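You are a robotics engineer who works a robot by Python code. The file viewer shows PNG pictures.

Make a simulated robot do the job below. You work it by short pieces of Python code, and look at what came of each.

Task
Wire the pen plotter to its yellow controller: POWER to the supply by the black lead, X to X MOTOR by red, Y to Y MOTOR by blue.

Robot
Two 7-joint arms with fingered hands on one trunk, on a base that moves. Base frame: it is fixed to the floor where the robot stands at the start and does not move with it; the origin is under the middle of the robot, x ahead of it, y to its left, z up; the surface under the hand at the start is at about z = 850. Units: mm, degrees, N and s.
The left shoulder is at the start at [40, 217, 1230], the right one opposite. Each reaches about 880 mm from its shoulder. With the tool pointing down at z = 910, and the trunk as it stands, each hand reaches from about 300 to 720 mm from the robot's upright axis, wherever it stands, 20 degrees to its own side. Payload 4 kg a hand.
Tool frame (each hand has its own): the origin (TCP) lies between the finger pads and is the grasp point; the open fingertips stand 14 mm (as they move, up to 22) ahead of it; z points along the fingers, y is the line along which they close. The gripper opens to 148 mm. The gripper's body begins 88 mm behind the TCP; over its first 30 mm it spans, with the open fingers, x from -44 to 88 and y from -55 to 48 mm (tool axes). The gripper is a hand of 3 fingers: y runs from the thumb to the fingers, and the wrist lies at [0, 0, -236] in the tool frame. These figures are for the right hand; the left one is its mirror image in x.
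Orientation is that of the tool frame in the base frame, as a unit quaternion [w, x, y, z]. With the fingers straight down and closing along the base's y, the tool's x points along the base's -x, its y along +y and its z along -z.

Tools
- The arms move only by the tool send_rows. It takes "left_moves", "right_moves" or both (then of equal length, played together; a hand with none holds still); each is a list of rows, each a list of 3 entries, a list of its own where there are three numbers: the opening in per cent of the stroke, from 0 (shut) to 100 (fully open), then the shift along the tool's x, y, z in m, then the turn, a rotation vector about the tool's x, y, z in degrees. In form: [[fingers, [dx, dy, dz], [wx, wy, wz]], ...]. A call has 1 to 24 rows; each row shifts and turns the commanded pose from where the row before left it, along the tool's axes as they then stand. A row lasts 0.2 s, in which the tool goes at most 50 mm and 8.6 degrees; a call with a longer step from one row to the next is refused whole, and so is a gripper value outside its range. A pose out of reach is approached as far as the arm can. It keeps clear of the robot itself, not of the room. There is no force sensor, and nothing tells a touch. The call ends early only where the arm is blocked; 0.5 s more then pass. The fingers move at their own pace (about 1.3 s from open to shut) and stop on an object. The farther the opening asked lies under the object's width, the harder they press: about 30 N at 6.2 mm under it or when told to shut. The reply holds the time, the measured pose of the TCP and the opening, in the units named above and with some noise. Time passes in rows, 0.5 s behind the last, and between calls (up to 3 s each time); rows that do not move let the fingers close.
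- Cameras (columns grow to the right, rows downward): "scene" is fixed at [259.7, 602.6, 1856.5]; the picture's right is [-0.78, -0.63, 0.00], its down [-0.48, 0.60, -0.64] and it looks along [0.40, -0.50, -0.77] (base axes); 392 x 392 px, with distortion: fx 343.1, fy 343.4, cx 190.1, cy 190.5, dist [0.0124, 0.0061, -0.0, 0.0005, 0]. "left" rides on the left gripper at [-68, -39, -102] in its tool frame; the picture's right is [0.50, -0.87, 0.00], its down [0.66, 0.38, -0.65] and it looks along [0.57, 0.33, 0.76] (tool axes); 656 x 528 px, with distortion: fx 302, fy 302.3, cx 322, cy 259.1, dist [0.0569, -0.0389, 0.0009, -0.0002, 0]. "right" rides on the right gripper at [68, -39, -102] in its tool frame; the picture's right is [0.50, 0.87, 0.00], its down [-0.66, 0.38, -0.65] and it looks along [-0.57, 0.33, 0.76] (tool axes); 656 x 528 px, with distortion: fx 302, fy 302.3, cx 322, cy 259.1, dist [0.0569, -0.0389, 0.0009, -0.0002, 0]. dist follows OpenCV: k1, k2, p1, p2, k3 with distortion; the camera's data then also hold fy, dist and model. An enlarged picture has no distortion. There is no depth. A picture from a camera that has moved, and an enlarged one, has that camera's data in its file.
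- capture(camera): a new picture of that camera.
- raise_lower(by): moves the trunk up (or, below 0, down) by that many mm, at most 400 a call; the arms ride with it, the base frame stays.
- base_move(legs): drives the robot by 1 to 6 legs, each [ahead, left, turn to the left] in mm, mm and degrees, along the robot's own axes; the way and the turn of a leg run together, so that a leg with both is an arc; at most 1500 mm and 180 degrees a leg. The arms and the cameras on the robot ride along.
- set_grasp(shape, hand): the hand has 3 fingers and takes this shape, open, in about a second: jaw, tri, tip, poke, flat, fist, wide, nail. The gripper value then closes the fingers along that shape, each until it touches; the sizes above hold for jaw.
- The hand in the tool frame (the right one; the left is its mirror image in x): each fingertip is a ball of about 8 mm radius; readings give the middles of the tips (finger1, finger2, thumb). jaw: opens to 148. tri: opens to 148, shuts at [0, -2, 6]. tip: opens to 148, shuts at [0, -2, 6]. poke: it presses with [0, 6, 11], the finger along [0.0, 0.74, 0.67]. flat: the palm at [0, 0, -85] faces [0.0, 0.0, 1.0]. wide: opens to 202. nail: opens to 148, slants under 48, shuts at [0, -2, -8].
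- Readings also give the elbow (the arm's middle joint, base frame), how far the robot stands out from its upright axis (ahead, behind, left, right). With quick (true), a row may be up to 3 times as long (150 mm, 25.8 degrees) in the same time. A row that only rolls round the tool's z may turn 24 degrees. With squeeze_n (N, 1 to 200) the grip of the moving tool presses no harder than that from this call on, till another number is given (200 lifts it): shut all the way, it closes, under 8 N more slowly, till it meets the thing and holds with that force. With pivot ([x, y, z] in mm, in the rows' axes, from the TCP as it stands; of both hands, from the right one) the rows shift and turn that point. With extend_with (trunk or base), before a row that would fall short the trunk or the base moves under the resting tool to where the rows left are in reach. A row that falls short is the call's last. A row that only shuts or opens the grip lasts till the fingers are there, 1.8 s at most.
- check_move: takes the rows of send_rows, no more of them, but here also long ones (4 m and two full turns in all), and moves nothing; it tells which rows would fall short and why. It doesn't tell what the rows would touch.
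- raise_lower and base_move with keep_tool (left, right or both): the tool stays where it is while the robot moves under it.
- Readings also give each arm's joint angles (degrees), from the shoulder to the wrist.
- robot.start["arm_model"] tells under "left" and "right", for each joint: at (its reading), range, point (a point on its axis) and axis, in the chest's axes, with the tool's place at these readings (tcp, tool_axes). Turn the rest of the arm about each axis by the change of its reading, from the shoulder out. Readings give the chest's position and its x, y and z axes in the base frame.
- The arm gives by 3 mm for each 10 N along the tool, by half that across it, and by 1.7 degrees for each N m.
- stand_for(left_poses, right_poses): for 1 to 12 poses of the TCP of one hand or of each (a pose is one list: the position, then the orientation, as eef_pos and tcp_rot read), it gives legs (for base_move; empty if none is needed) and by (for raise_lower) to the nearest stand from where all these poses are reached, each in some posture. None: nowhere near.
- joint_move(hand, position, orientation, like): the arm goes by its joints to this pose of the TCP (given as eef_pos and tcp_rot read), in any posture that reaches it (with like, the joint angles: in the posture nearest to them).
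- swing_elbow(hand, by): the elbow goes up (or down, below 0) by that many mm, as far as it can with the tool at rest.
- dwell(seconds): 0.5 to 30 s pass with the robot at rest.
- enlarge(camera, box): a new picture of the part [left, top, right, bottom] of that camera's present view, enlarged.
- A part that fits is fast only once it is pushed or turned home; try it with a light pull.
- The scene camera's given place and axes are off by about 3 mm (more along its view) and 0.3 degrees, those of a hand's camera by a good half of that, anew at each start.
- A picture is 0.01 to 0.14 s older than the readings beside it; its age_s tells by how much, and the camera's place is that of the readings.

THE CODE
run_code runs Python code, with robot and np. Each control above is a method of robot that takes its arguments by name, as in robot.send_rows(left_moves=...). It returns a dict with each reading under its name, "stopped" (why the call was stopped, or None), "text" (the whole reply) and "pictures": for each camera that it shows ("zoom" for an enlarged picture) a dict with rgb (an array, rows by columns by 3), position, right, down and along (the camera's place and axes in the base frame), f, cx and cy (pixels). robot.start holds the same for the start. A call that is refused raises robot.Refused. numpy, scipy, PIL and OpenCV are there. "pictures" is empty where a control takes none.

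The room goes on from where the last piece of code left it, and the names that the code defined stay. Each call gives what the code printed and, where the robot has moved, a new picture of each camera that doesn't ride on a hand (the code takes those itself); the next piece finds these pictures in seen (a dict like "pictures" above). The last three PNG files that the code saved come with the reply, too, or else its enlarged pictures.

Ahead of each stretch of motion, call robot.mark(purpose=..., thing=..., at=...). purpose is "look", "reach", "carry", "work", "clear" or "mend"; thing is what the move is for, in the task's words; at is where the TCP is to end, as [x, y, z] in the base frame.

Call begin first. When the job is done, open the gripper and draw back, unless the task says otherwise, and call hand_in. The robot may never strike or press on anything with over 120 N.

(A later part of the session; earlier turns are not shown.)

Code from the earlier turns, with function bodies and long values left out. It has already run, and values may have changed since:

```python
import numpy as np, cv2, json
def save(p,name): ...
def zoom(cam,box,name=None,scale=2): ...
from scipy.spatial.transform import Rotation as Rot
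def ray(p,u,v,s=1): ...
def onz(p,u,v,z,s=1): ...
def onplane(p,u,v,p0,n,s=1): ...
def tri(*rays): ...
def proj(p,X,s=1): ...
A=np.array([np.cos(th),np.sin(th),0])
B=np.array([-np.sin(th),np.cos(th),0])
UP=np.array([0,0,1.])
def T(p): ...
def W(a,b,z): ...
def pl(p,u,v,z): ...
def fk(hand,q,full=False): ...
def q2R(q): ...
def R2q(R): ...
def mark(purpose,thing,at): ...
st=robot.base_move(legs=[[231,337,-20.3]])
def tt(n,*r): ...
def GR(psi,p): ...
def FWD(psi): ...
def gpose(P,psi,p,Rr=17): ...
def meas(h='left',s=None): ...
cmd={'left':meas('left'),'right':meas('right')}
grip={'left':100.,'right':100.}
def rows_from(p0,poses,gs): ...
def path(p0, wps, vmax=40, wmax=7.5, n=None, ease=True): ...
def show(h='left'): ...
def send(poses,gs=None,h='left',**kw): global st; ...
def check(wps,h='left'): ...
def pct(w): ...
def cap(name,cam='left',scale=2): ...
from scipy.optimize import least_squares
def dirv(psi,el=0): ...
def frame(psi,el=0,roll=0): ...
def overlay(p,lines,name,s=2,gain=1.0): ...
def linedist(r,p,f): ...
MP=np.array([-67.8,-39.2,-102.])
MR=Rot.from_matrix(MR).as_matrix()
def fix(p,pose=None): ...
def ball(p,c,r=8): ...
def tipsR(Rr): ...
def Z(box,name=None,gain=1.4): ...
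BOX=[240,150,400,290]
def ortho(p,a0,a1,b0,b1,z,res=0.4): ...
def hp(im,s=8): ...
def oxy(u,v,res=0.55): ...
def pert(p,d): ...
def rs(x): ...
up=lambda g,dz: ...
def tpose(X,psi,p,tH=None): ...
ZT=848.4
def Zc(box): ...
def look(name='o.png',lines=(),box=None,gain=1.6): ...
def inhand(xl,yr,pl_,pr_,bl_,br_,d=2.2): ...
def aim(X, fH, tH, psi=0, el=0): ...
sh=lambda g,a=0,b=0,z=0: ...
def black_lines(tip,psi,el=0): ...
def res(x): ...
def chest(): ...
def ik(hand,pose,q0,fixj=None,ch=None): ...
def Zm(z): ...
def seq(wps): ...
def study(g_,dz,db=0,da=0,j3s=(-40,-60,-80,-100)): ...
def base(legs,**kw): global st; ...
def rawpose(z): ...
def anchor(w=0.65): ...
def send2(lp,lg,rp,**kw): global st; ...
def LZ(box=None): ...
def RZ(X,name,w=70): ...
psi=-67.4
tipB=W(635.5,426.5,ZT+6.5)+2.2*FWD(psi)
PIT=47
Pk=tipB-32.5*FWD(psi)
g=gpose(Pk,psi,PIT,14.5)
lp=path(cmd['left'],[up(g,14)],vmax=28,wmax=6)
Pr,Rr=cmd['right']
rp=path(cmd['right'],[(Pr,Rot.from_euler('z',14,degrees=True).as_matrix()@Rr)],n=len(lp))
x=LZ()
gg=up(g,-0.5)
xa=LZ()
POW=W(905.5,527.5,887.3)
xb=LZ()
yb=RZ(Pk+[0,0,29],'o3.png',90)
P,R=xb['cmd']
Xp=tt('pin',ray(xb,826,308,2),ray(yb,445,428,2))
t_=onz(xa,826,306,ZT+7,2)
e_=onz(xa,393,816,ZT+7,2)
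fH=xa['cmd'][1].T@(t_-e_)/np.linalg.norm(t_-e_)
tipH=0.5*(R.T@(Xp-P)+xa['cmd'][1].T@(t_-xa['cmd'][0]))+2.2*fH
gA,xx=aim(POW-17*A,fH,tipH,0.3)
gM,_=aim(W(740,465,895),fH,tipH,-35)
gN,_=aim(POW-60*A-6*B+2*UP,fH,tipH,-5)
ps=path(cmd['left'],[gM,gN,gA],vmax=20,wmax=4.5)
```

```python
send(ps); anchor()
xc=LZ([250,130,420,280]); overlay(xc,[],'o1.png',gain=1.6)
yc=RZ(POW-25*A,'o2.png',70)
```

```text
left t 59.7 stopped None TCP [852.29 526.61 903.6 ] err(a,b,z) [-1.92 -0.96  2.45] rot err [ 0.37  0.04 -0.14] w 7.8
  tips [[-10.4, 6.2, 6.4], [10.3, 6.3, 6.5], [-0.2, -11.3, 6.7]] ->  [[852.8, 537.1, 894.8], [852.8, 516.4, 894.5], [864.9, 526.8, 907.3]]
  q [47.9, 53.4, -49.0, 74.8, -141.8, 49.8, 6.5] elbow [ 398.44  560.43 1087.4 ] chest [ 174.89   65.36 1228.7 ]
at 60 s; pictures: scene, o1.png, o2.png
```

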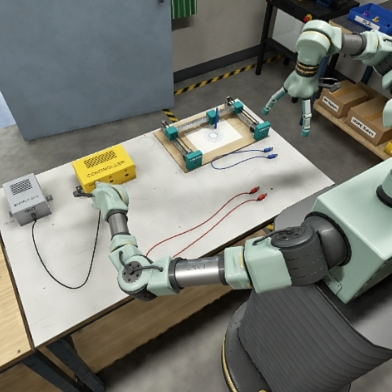

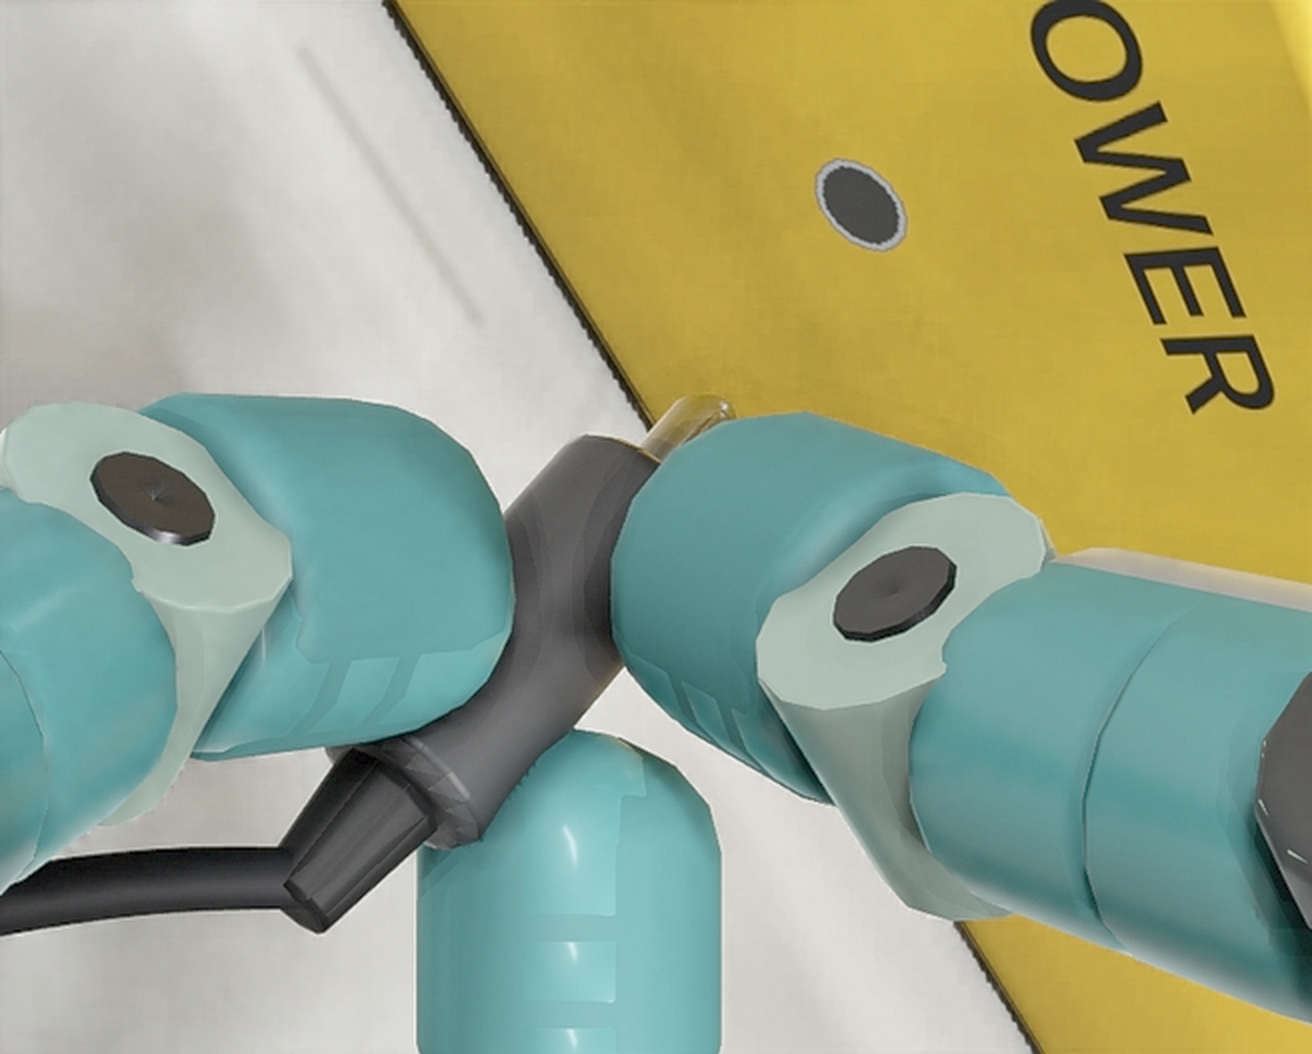

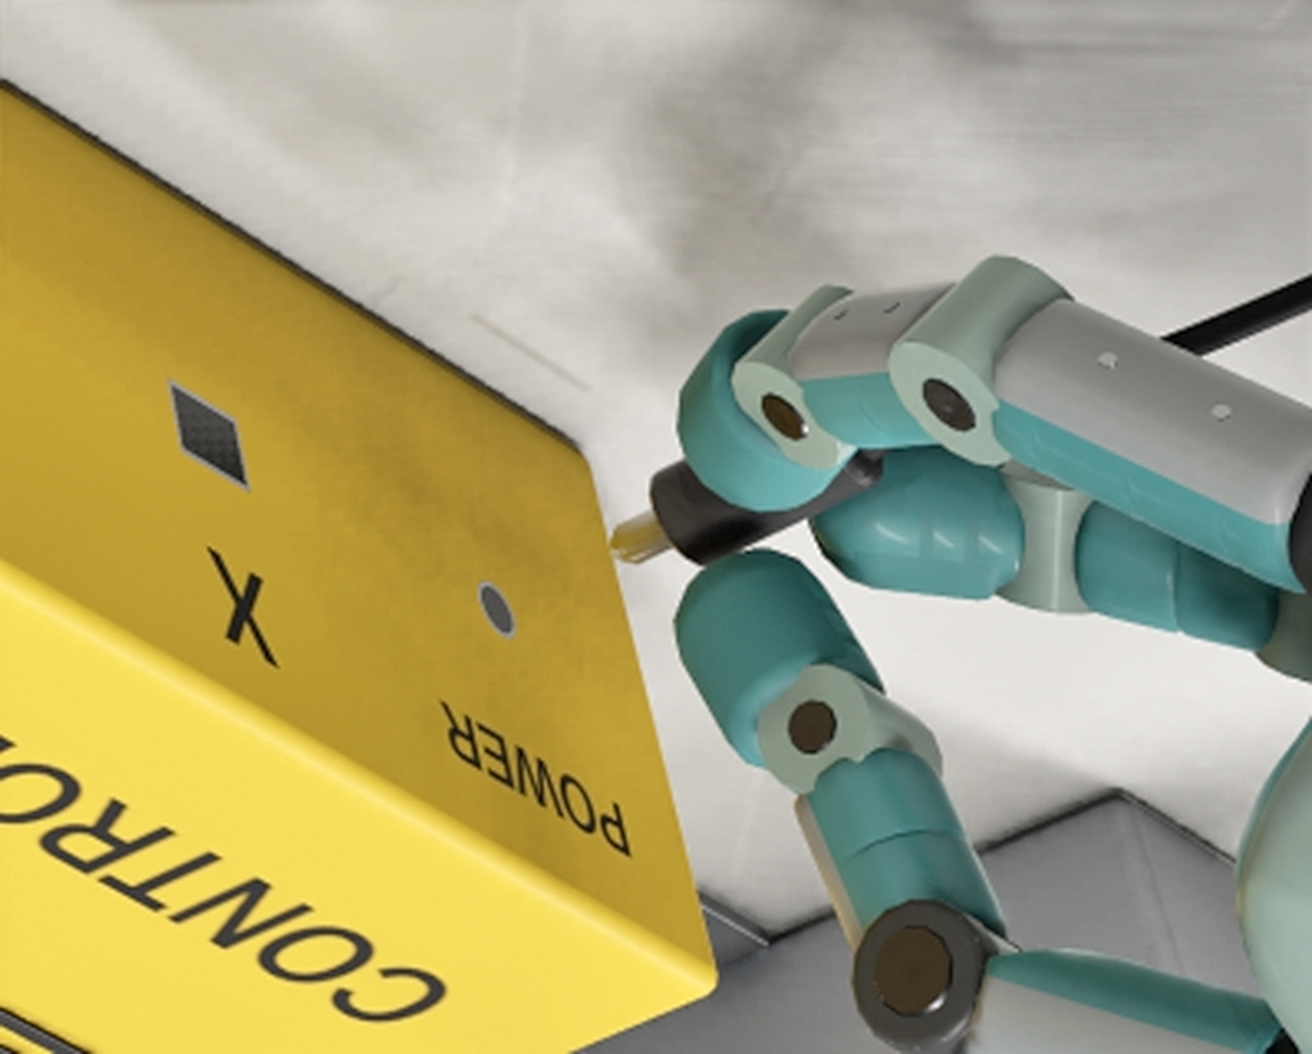

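```python
Sx=tt('socket',ray(xc,861,204,2),ray(yc,497,610,2))
Xp=tt('pin',ray(xc,703,428,2),ray(yc,628,544,2)); dd=T(Sx-Xp); print(dd)
def fitdir(xl,Xp,uvb,L=44.8):
    o,d=ray(xl,*uvb,2); t0=(Xp-o)@d; h=np.linalg.norm(o+t0*d-Xp); 
    E=o+(t0-np.sqrt(max(L*L-h*h,0)))*d; v=T(Xp-E); return np.degrees(v[1:]/v[0])
print(fitdir(xc,Xp,(307,908)))
off=Xp-tri(ray(yc,628,544,2),ray(xc,703,428,2))[0]
overlay(xc,black_lines(Xp+2.2*A,0,0),'o1.png',gain=1.6); overlay(yc,black_lines(Xp+2.2*A,0,0),'o2.png',gain=1.6)
```

```text
socket [907.99 527.5  885.99] [0.63, 0.63]
pin [885.46 525.43 886.42] [0.39, 0.39]
[22.53  2.06 -0.43]
[2.71 2.29]
at 60 s; pictures: o1.png, o2.png
```

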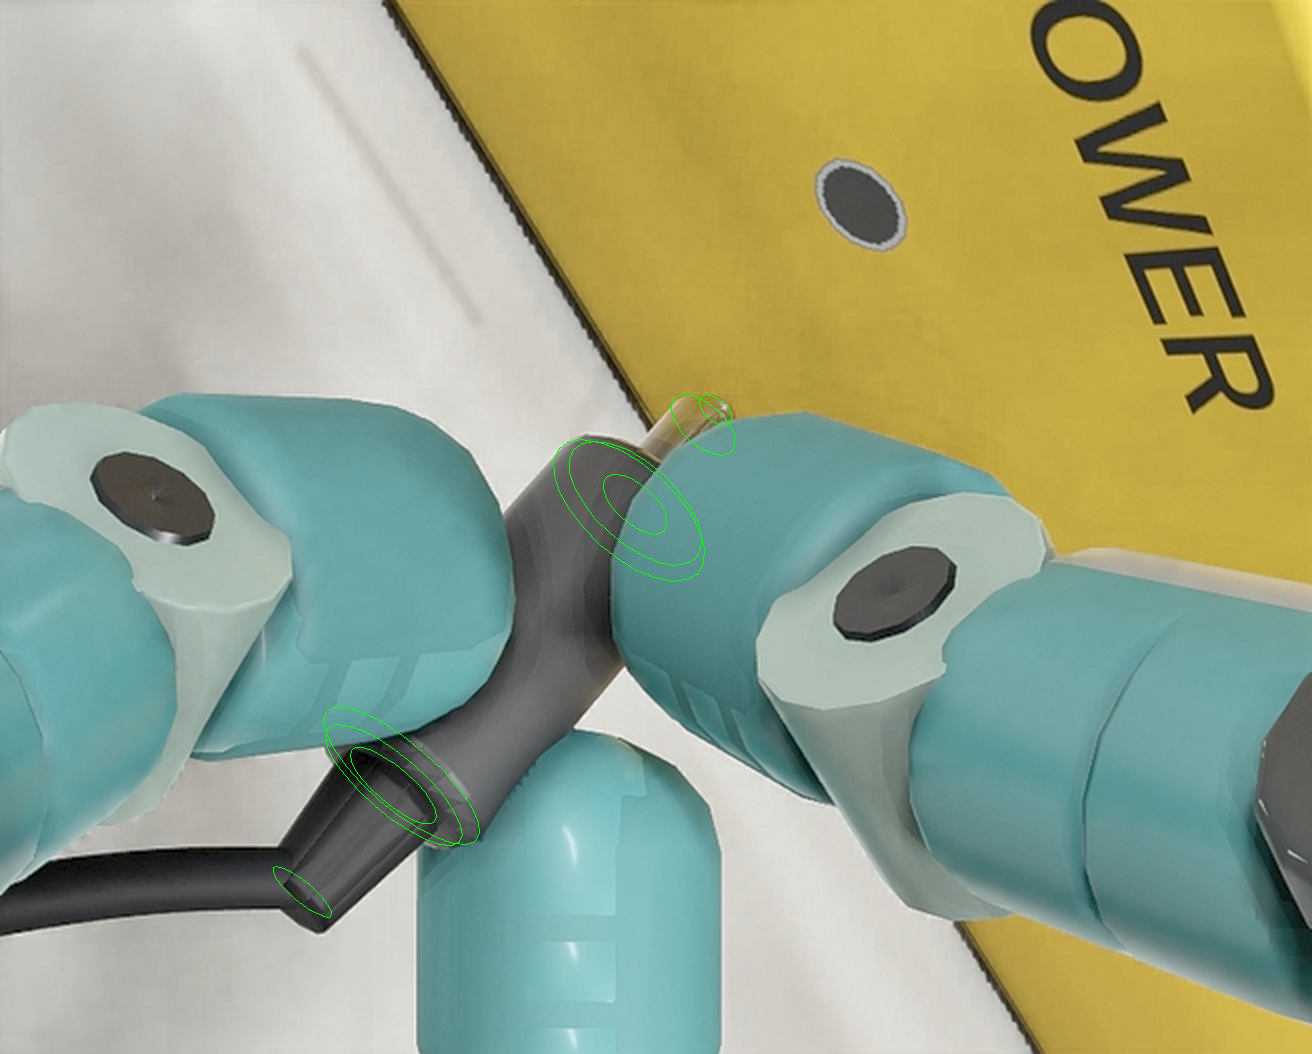

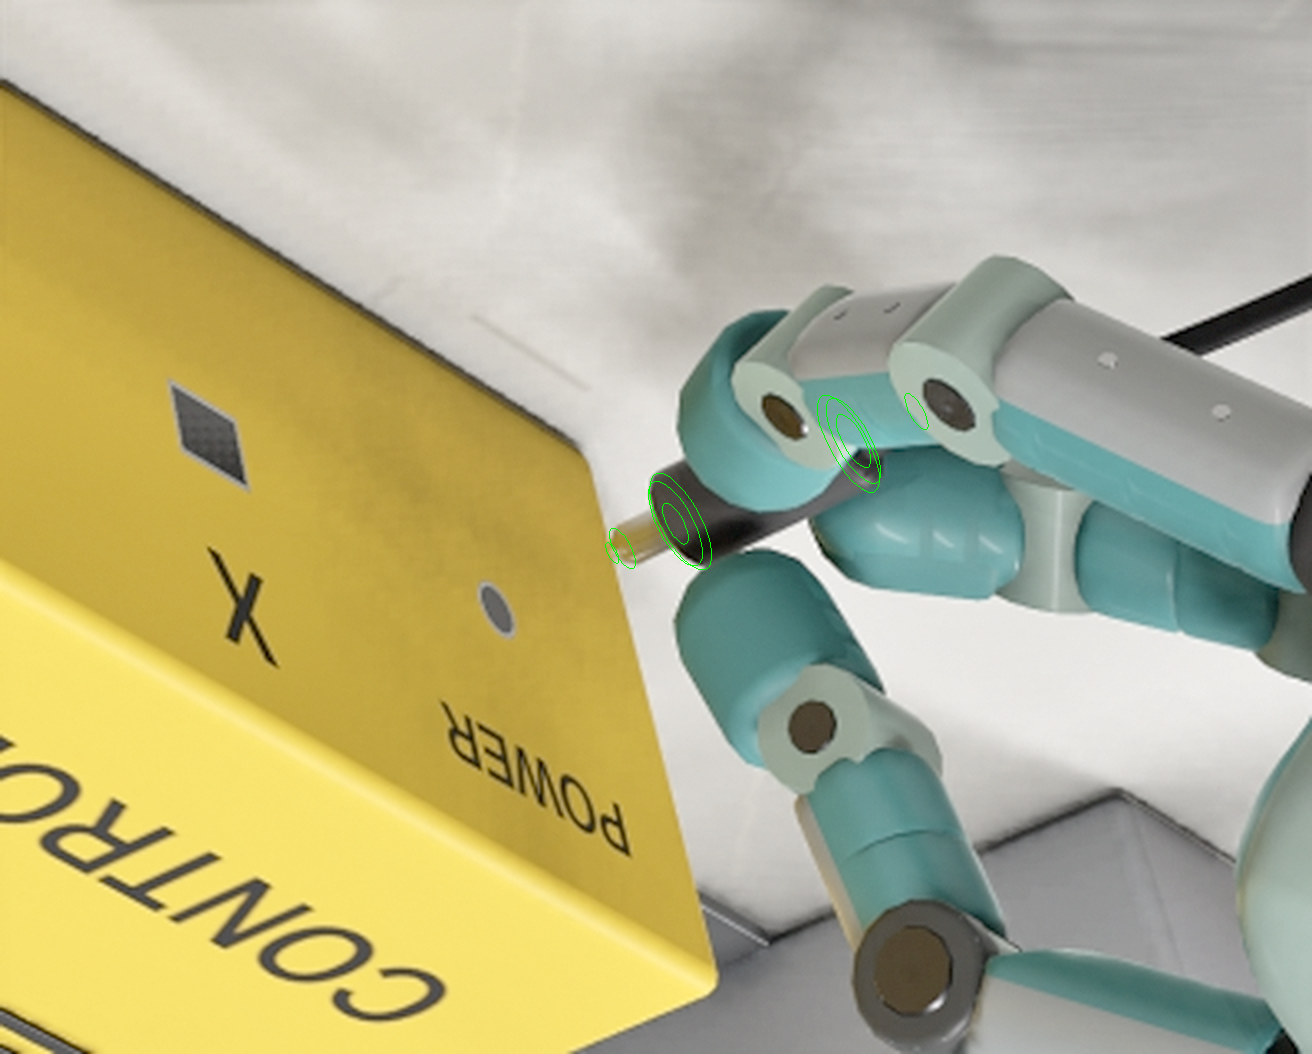

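```python
g0=sh(cmd['left'],0,2.1,-0.3)
mark('work','black lead plug into POWER',sh(g0,31)[0])
send([sh(g0,8),sh(g0,15),sh(g0,19),sh(g0,22),sh(g0,25),sh(g0,27)])
xd=LZ(); overlay(xd,[],'o1.png',gain=1.6)
yd=RZ(POW-25*A,'o2.png',70)
```

```text
left t 61.6 stopped None TCP [876.53 530.29 900.8 ] err(a,b,z) [-3.44  1.24 -1.64] rot err [0.21 0.21 0.09] w 9.2
  tips [[-12.0, 7.5, 5.6], [10.2, 8.4, 5.9], [-0.2, -11.3, 6.7]] ->  [[875.5, 542.4, 891.6], [875.1, 520.2, 890.6], [889.1, 530.5, 904.5]]
  q [51.8, 49.2, -49.9, 65.9, -138.2, 48.8, 0.3] elbow [ 425.54  542.35 1085.7 ] chest [ 173.75   66.11 1227.9 ]
at 62 s; pictures: scene, o1.png, o2.png
```

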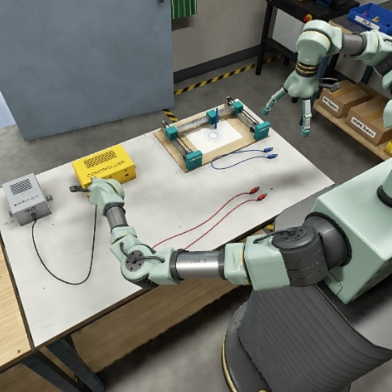

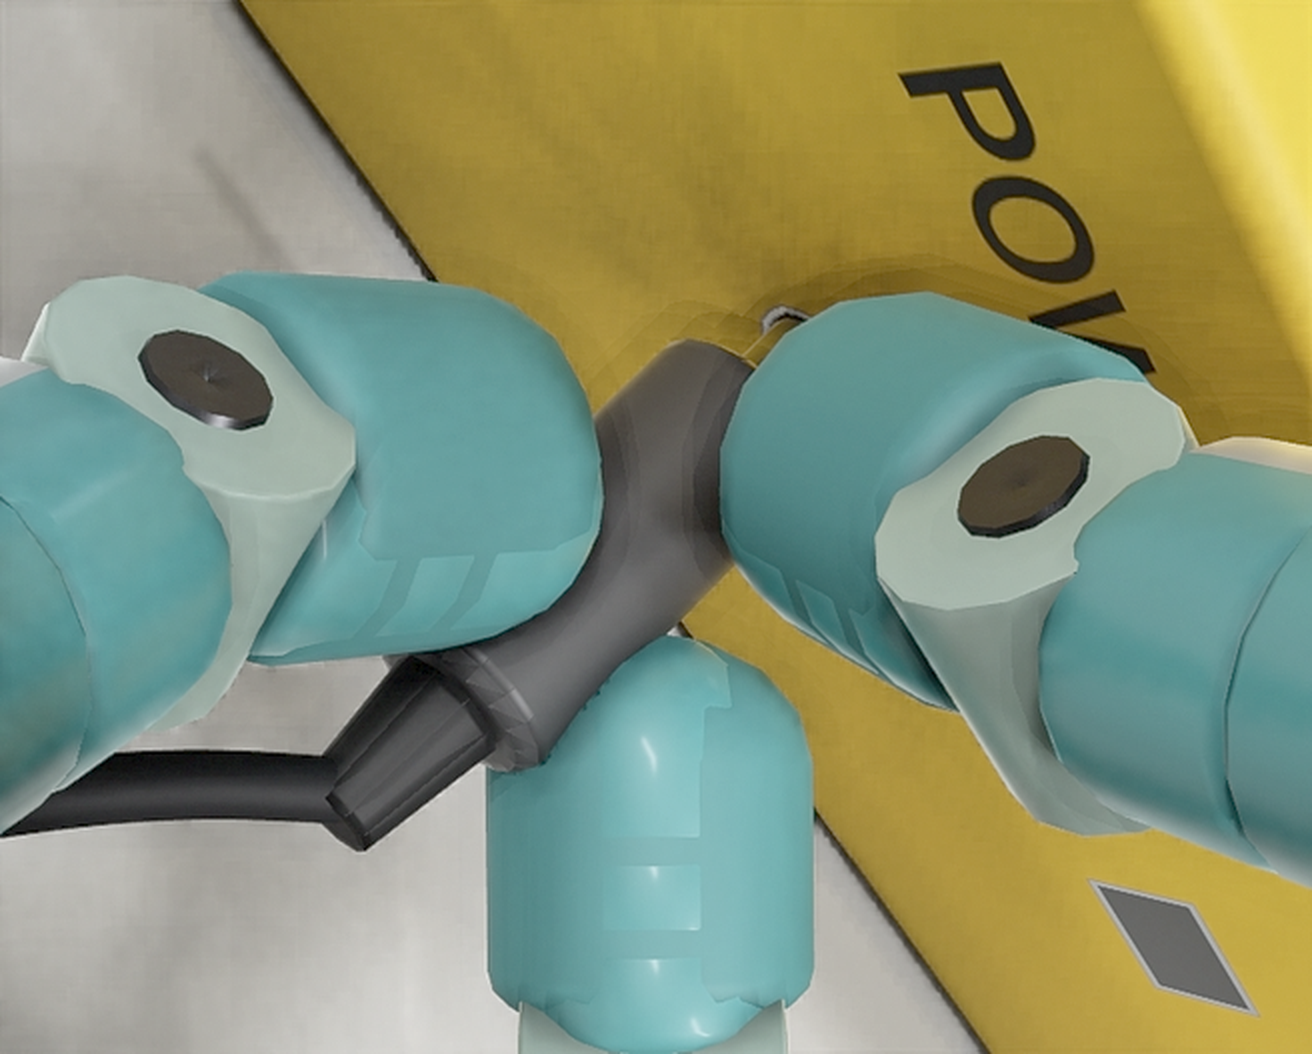

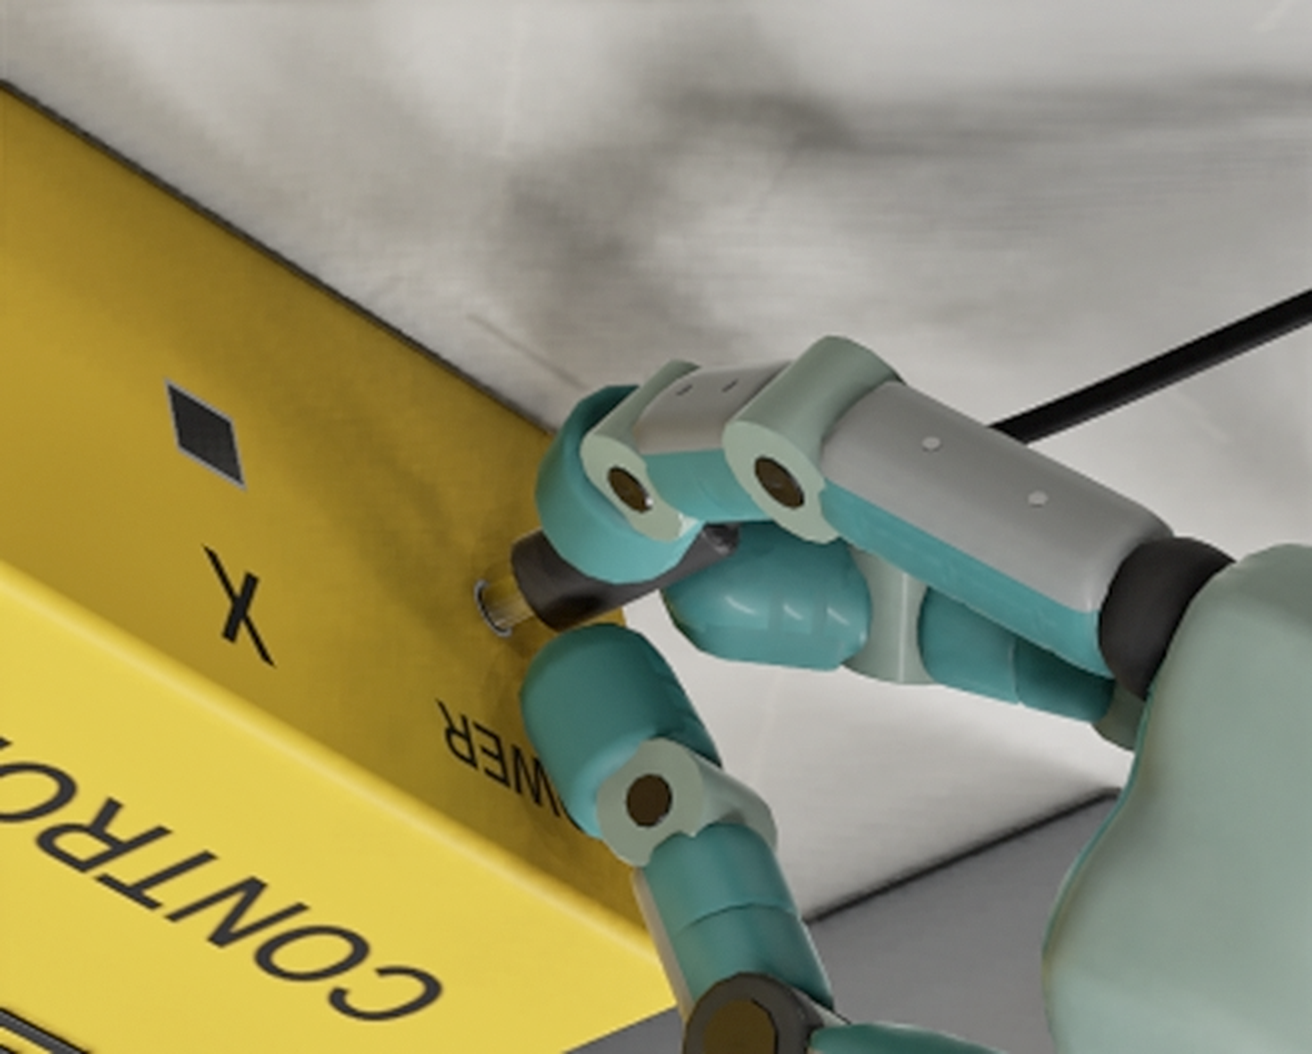

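```python
print(proj(xd,Sx,2),proj(yd,Sx,2))
def shiftcam(p,X,uv):
    # shift the camera sideways so that X falls on uv
    o,d=ray(p,*uv,2); t=(X-o)@d; return pert(p,np.r_[X-(o+t*d),0,0,0])
xd2=shiftcam(xd,Sx,(798,343)); yd2=shiftcam(yd,Sx,(494,608))
def res(v):
    f=dirv(v[1],v[2]); tip=Sx+v[0]*f; out=list((proj(xd2,tip-47*f,2)[0]-[348,822])/18)
    out+=list((proj(yd2,tip-10.8*f,2)[0]-[541,583])/7); return out
so=least_squares(res,[3,0,0]); print(so.x,so.fun); f=dirv(*so.x[1:])
overlay(xd2,black_lines(Sx+so.x[0]*f,*so.x[1:]),'o1.png',gain=1.6); overlay(yd2,black_lines(Sx+so.x[0]*f,*so.x[1:]),'o2.png',gain=1.6)
```

```text
[[823.39 349.79]] [[490.94 613.61]]
[ 3.05 -0.24  3.96] [ 0.05 -0.05  0.03 -0.08]
at 62 s; pictures: o1.png, o2.png
```

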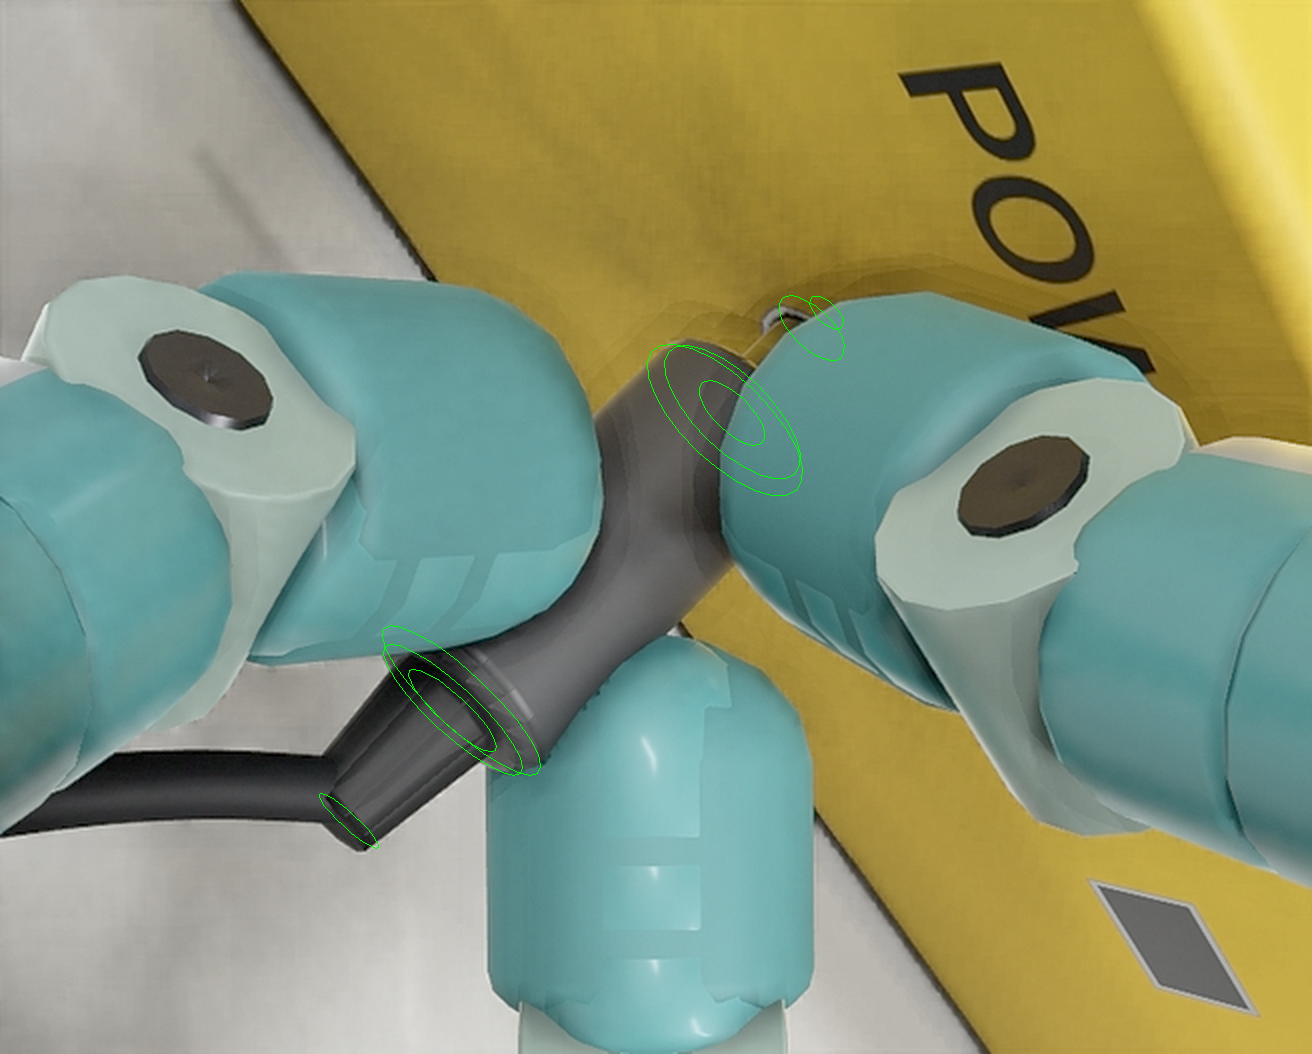

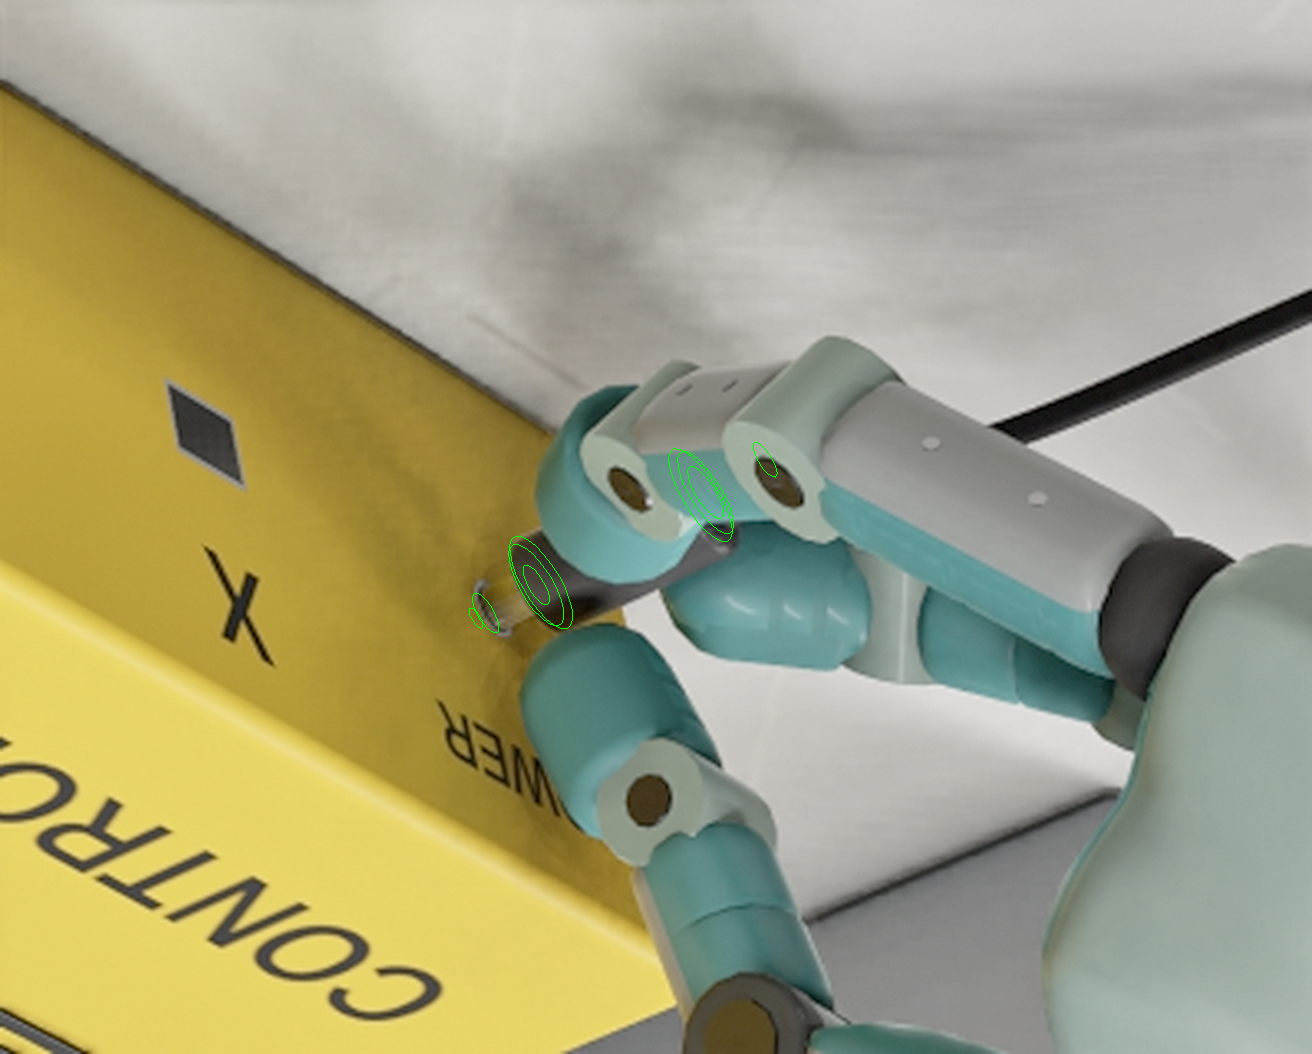

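```python
Pn,Rn=rawpose(xd2); print(T(Pn),T(cmd['left'][0]))
c=cmd['left']=(Pn+W(2.5,-0.3,0.3),cmd['left'][1])
gG=(Sx+W(-31.5,-0.3,6.0),GR(0,58))
ps=[sh(c,-1.5)]+path(sh(c,-1.5),[gG],n=3,ease=False)
send(ps+[gG,gG,gG],[pct(19)]*4+[pct(4)]*3,squeeze_n=8)
xe=LZ(); overlay(xe,[],'o1.png',gain=1.6)
ye=RZ(POW-25*A,'o2.png',70)
```

```text
[877.91 528.91 902.01] [879.96 529.05 902.44]
left t 64.5 stopped None TCP [875.48 526.81 891.1 ] err(a,b,z) [-1.02 -0.39 -0.89] rot err [-0.1   0.07  0.05] w 12.0
  tips [[-12.5, 4.6, 4.9], [10.7, 5.1, 4.4], [-0.1, -7.2, 2.8]] ->  [[877.2, 539.3, 884.6], [876.5, 516.1, 884.5], [881.7, 526.9, 895.7]]
  q [41.5, 49.2, -42.4, 70.0, -144.4, 34.0, 10.1] elbow [ 394.59  548.12 1053.7 ] chest [ 174.93   65.8  1228.3 ]
at 64 s; pictures: scene, o1.png, o2.png
```

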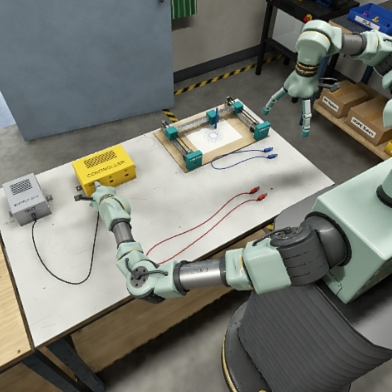

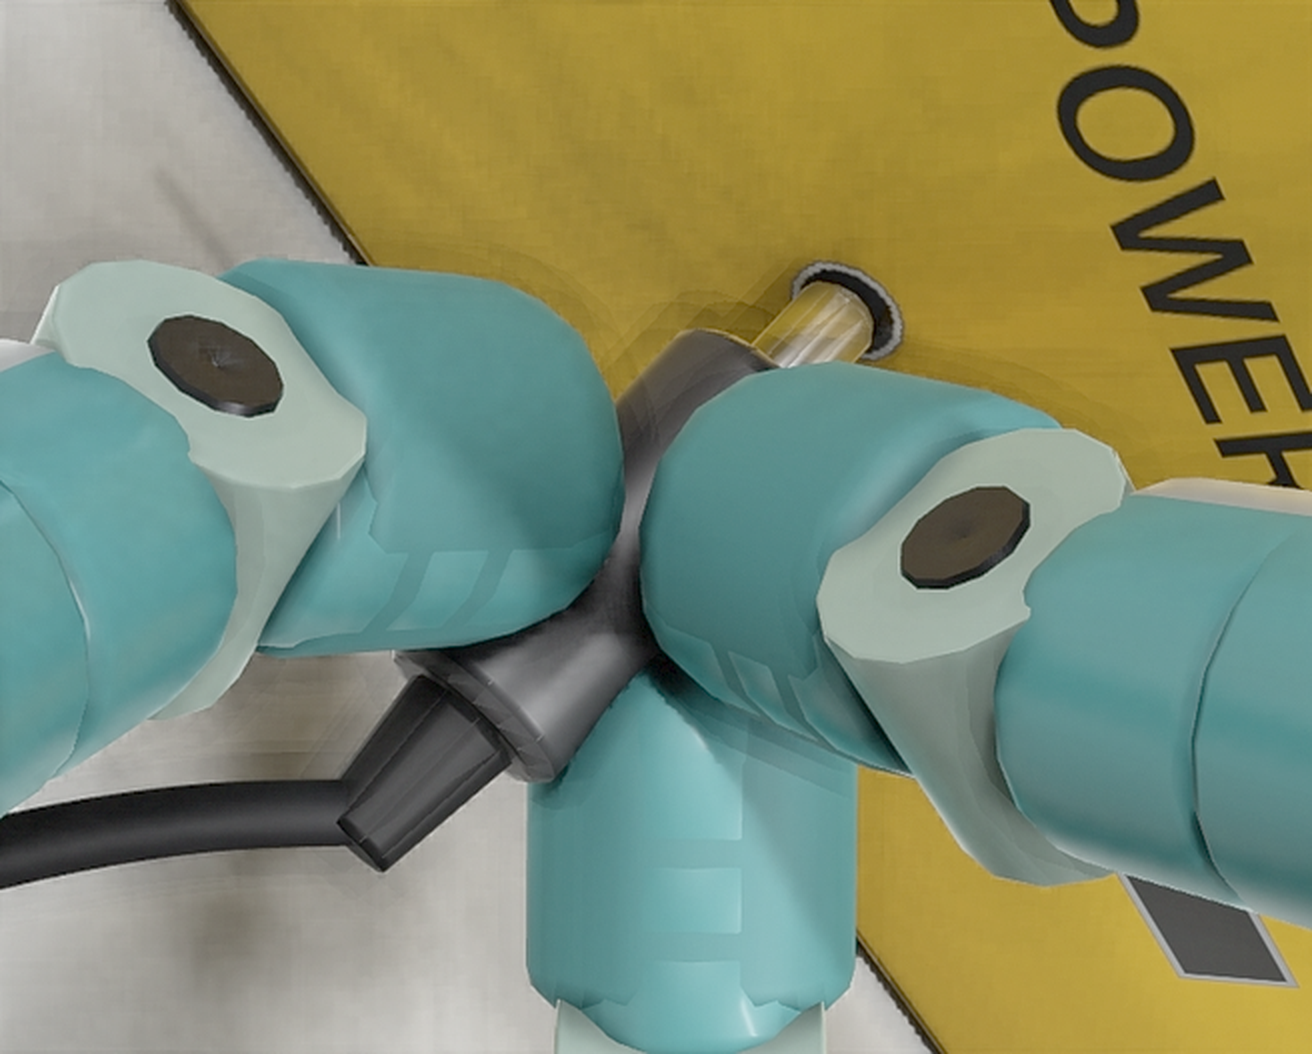

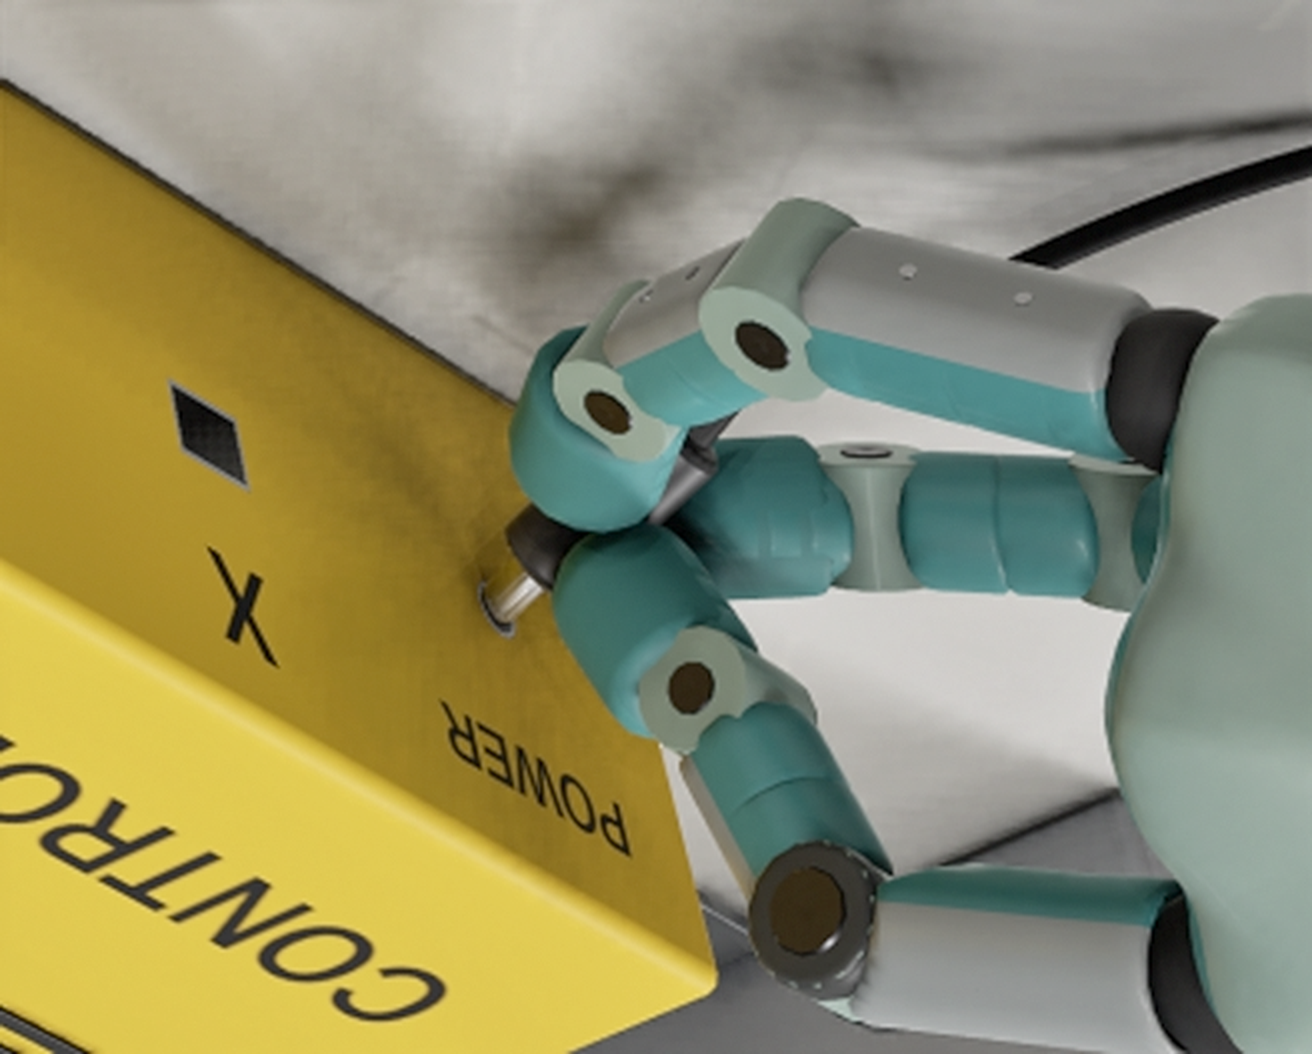

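```python
xe2=shiftcam(xe,Sx,(847,311)); ye2=shiftcam(ye,Sx,(497,609))
def fitblack(xl,yr,obs,x0):
    def res(v):
        f=dirv(v[3],v[4]); tip=W(*v[:3]); out=[]
        for p,s_,uv,sc in obs: out+=list((proj(p,tip-s_*f,2)[0]-uv)/sc)
        return out
    so=least_squares(res,x0); print(so.x,so.fun); return so.x
v=fitblack(xe2,ye2,[(xe2,47,(362,845),18),(xe2,2.2,(835,323),14),(ye2,2.2,(503,604),7),(ye2,10.4,(537,550),7),(ye2,37,(692,437),14)],[909,527,886,0,12])
overlay(xe2,black_lines(W(*v[:3]),*v[3:]),'o1.png',gain=1.6); overlay(ye2,black_lines(W(*v[:3]),*v[3:]),'o2.png',gain=1.6)
Pn,Rn=rawpose(xe2); f,l,u=frame(*v[3:]); print(T(Pn))
for t in st['left_fingertips']:
    d=Pn+Rn@np.array(t)-W(*v[:3]); print(round(d@f,1),round(d@l,1),round(d@u,1))
```

```text
[909.16 527.19 885.58   1.97  16.84] [ 0.11 -0.17 -0.31  0.3  -0.56 -0.78  0.76  1.31 -0.57 -0.5 ]
[875.65 527.02 890.62]
-30.5 13.4 7.7
-31.9 -9.7 8.0
-23.3 0.9 17.1
at 64 s; pictures: o1.png, o2.png
```

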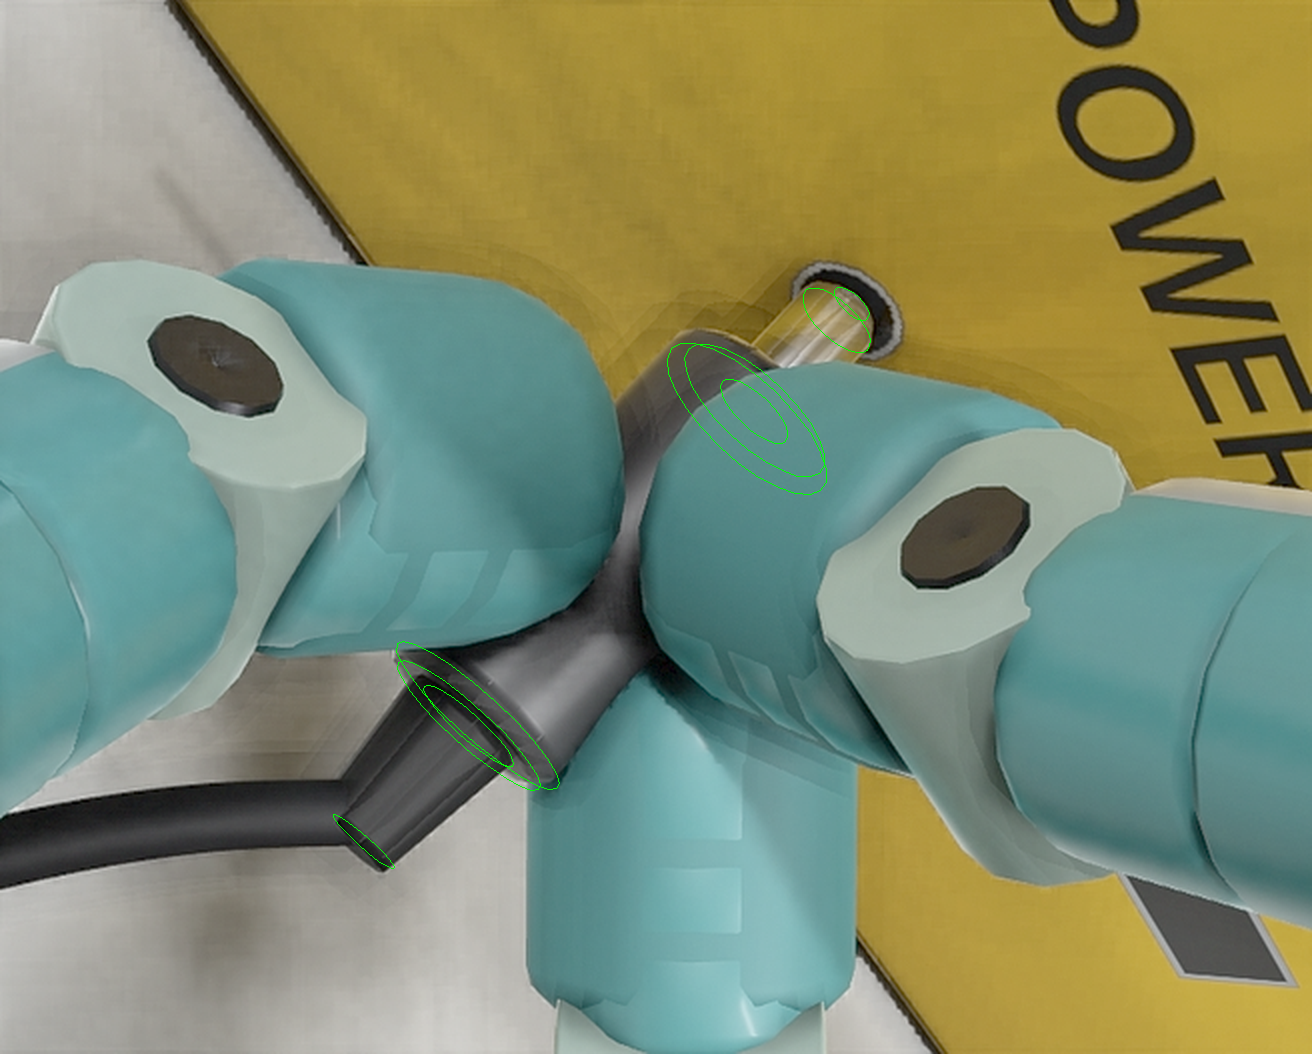

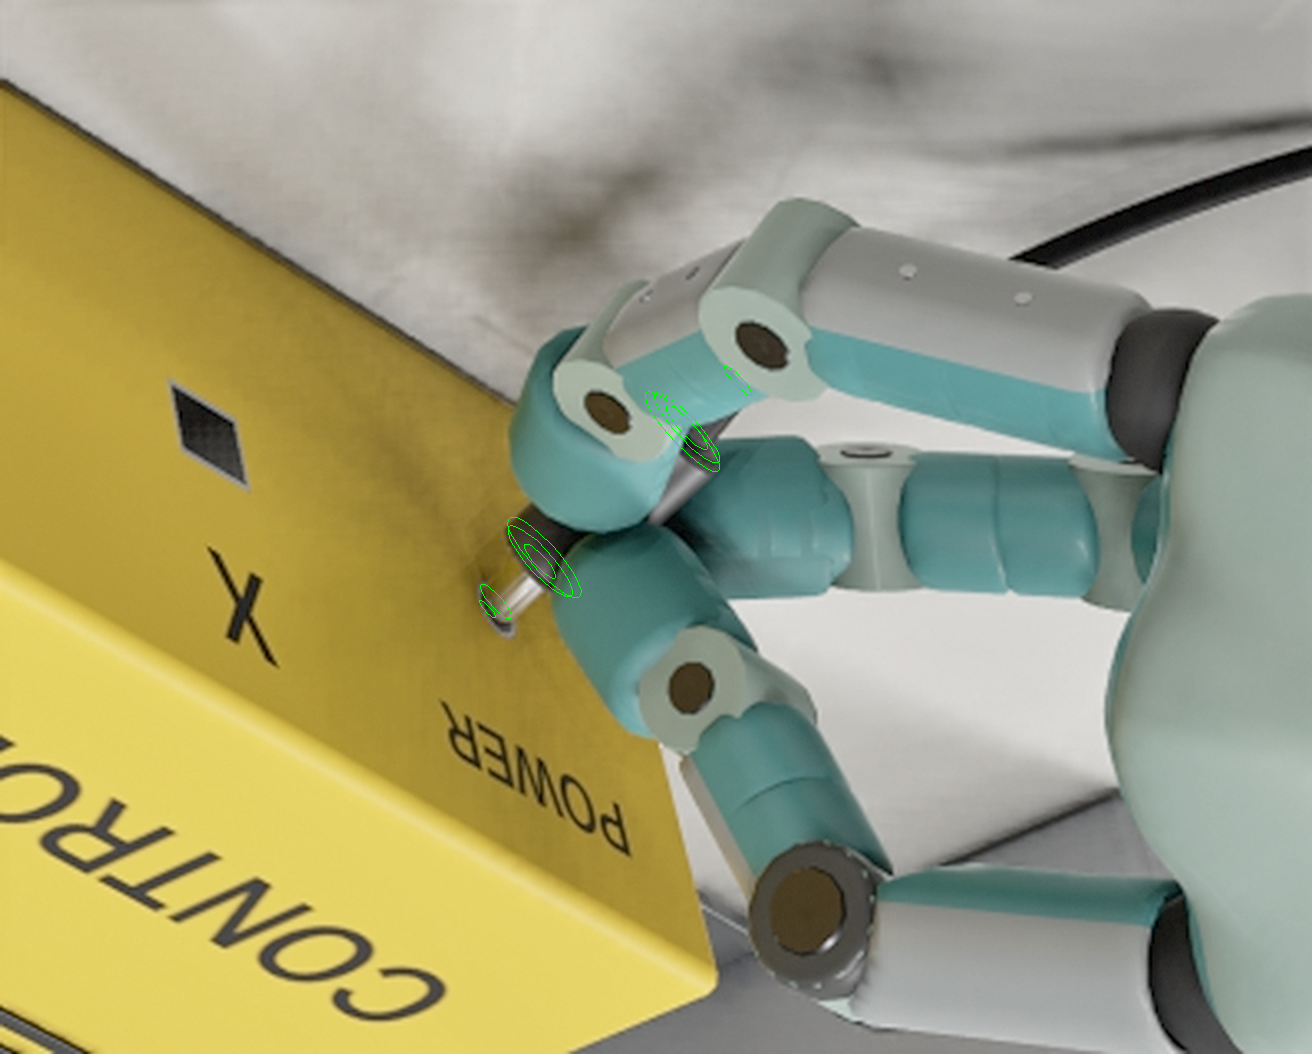

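```python
def rot_about(g,X,axis,deg):
    Rm=Rot.from_rotvec(np.array(axis)*np.radians(deg)).as_matrix(); return (X+Rm@(g[0]-X),Rm@g[1])
cmd['left']=(Pn,cmd['left'][1]); c=cmd['left']; Xt=W(*v[:3])
mark('mend','black lead plug into POWER',sh(c,8,0,8)[0])
ps=[sh(rot_about(rot_about(c,Xt,B,17.5*k/4),Xt,UP,-1.5*k/4),0.4*k,0.1*k,0.1*k) for k in range(1,5)]
g0=ps[-1]
send(ps+[sh(g0,2.5),sh(g0,5),sh(g0,7)])
xf=LZ(); overlay(xf,[],'o1.png',gain=1.6)
yf=RZ(POW-25*A,'o2.png',70)
```

```text
left t 66.6 stopped None TCP [883.56 530.88 902.6 ] err(a,b,z) [-3.75  2.66  1.74] rot err [-0.03 -0.03  0.08] w 11.5
  tips [[-11.5, 5.8, 5.0], [11.0, 5.7, 5.1], [-0.4, -5.6, 2.4]] ->  [[882.7, 542.4, 895.0], [882.3, 519.9, 895.0], [889.4, 531.1, 904.4]]
  q [58.6, 46.5, -54.2, 57.5, -131.8, 55.7, -10.1] elbow [ 450.82  528.6  1103.3 ] chest [ 172.75   65.95 1228.  ]
at 67 s; pictures: scene, o1.png, o2.png
```

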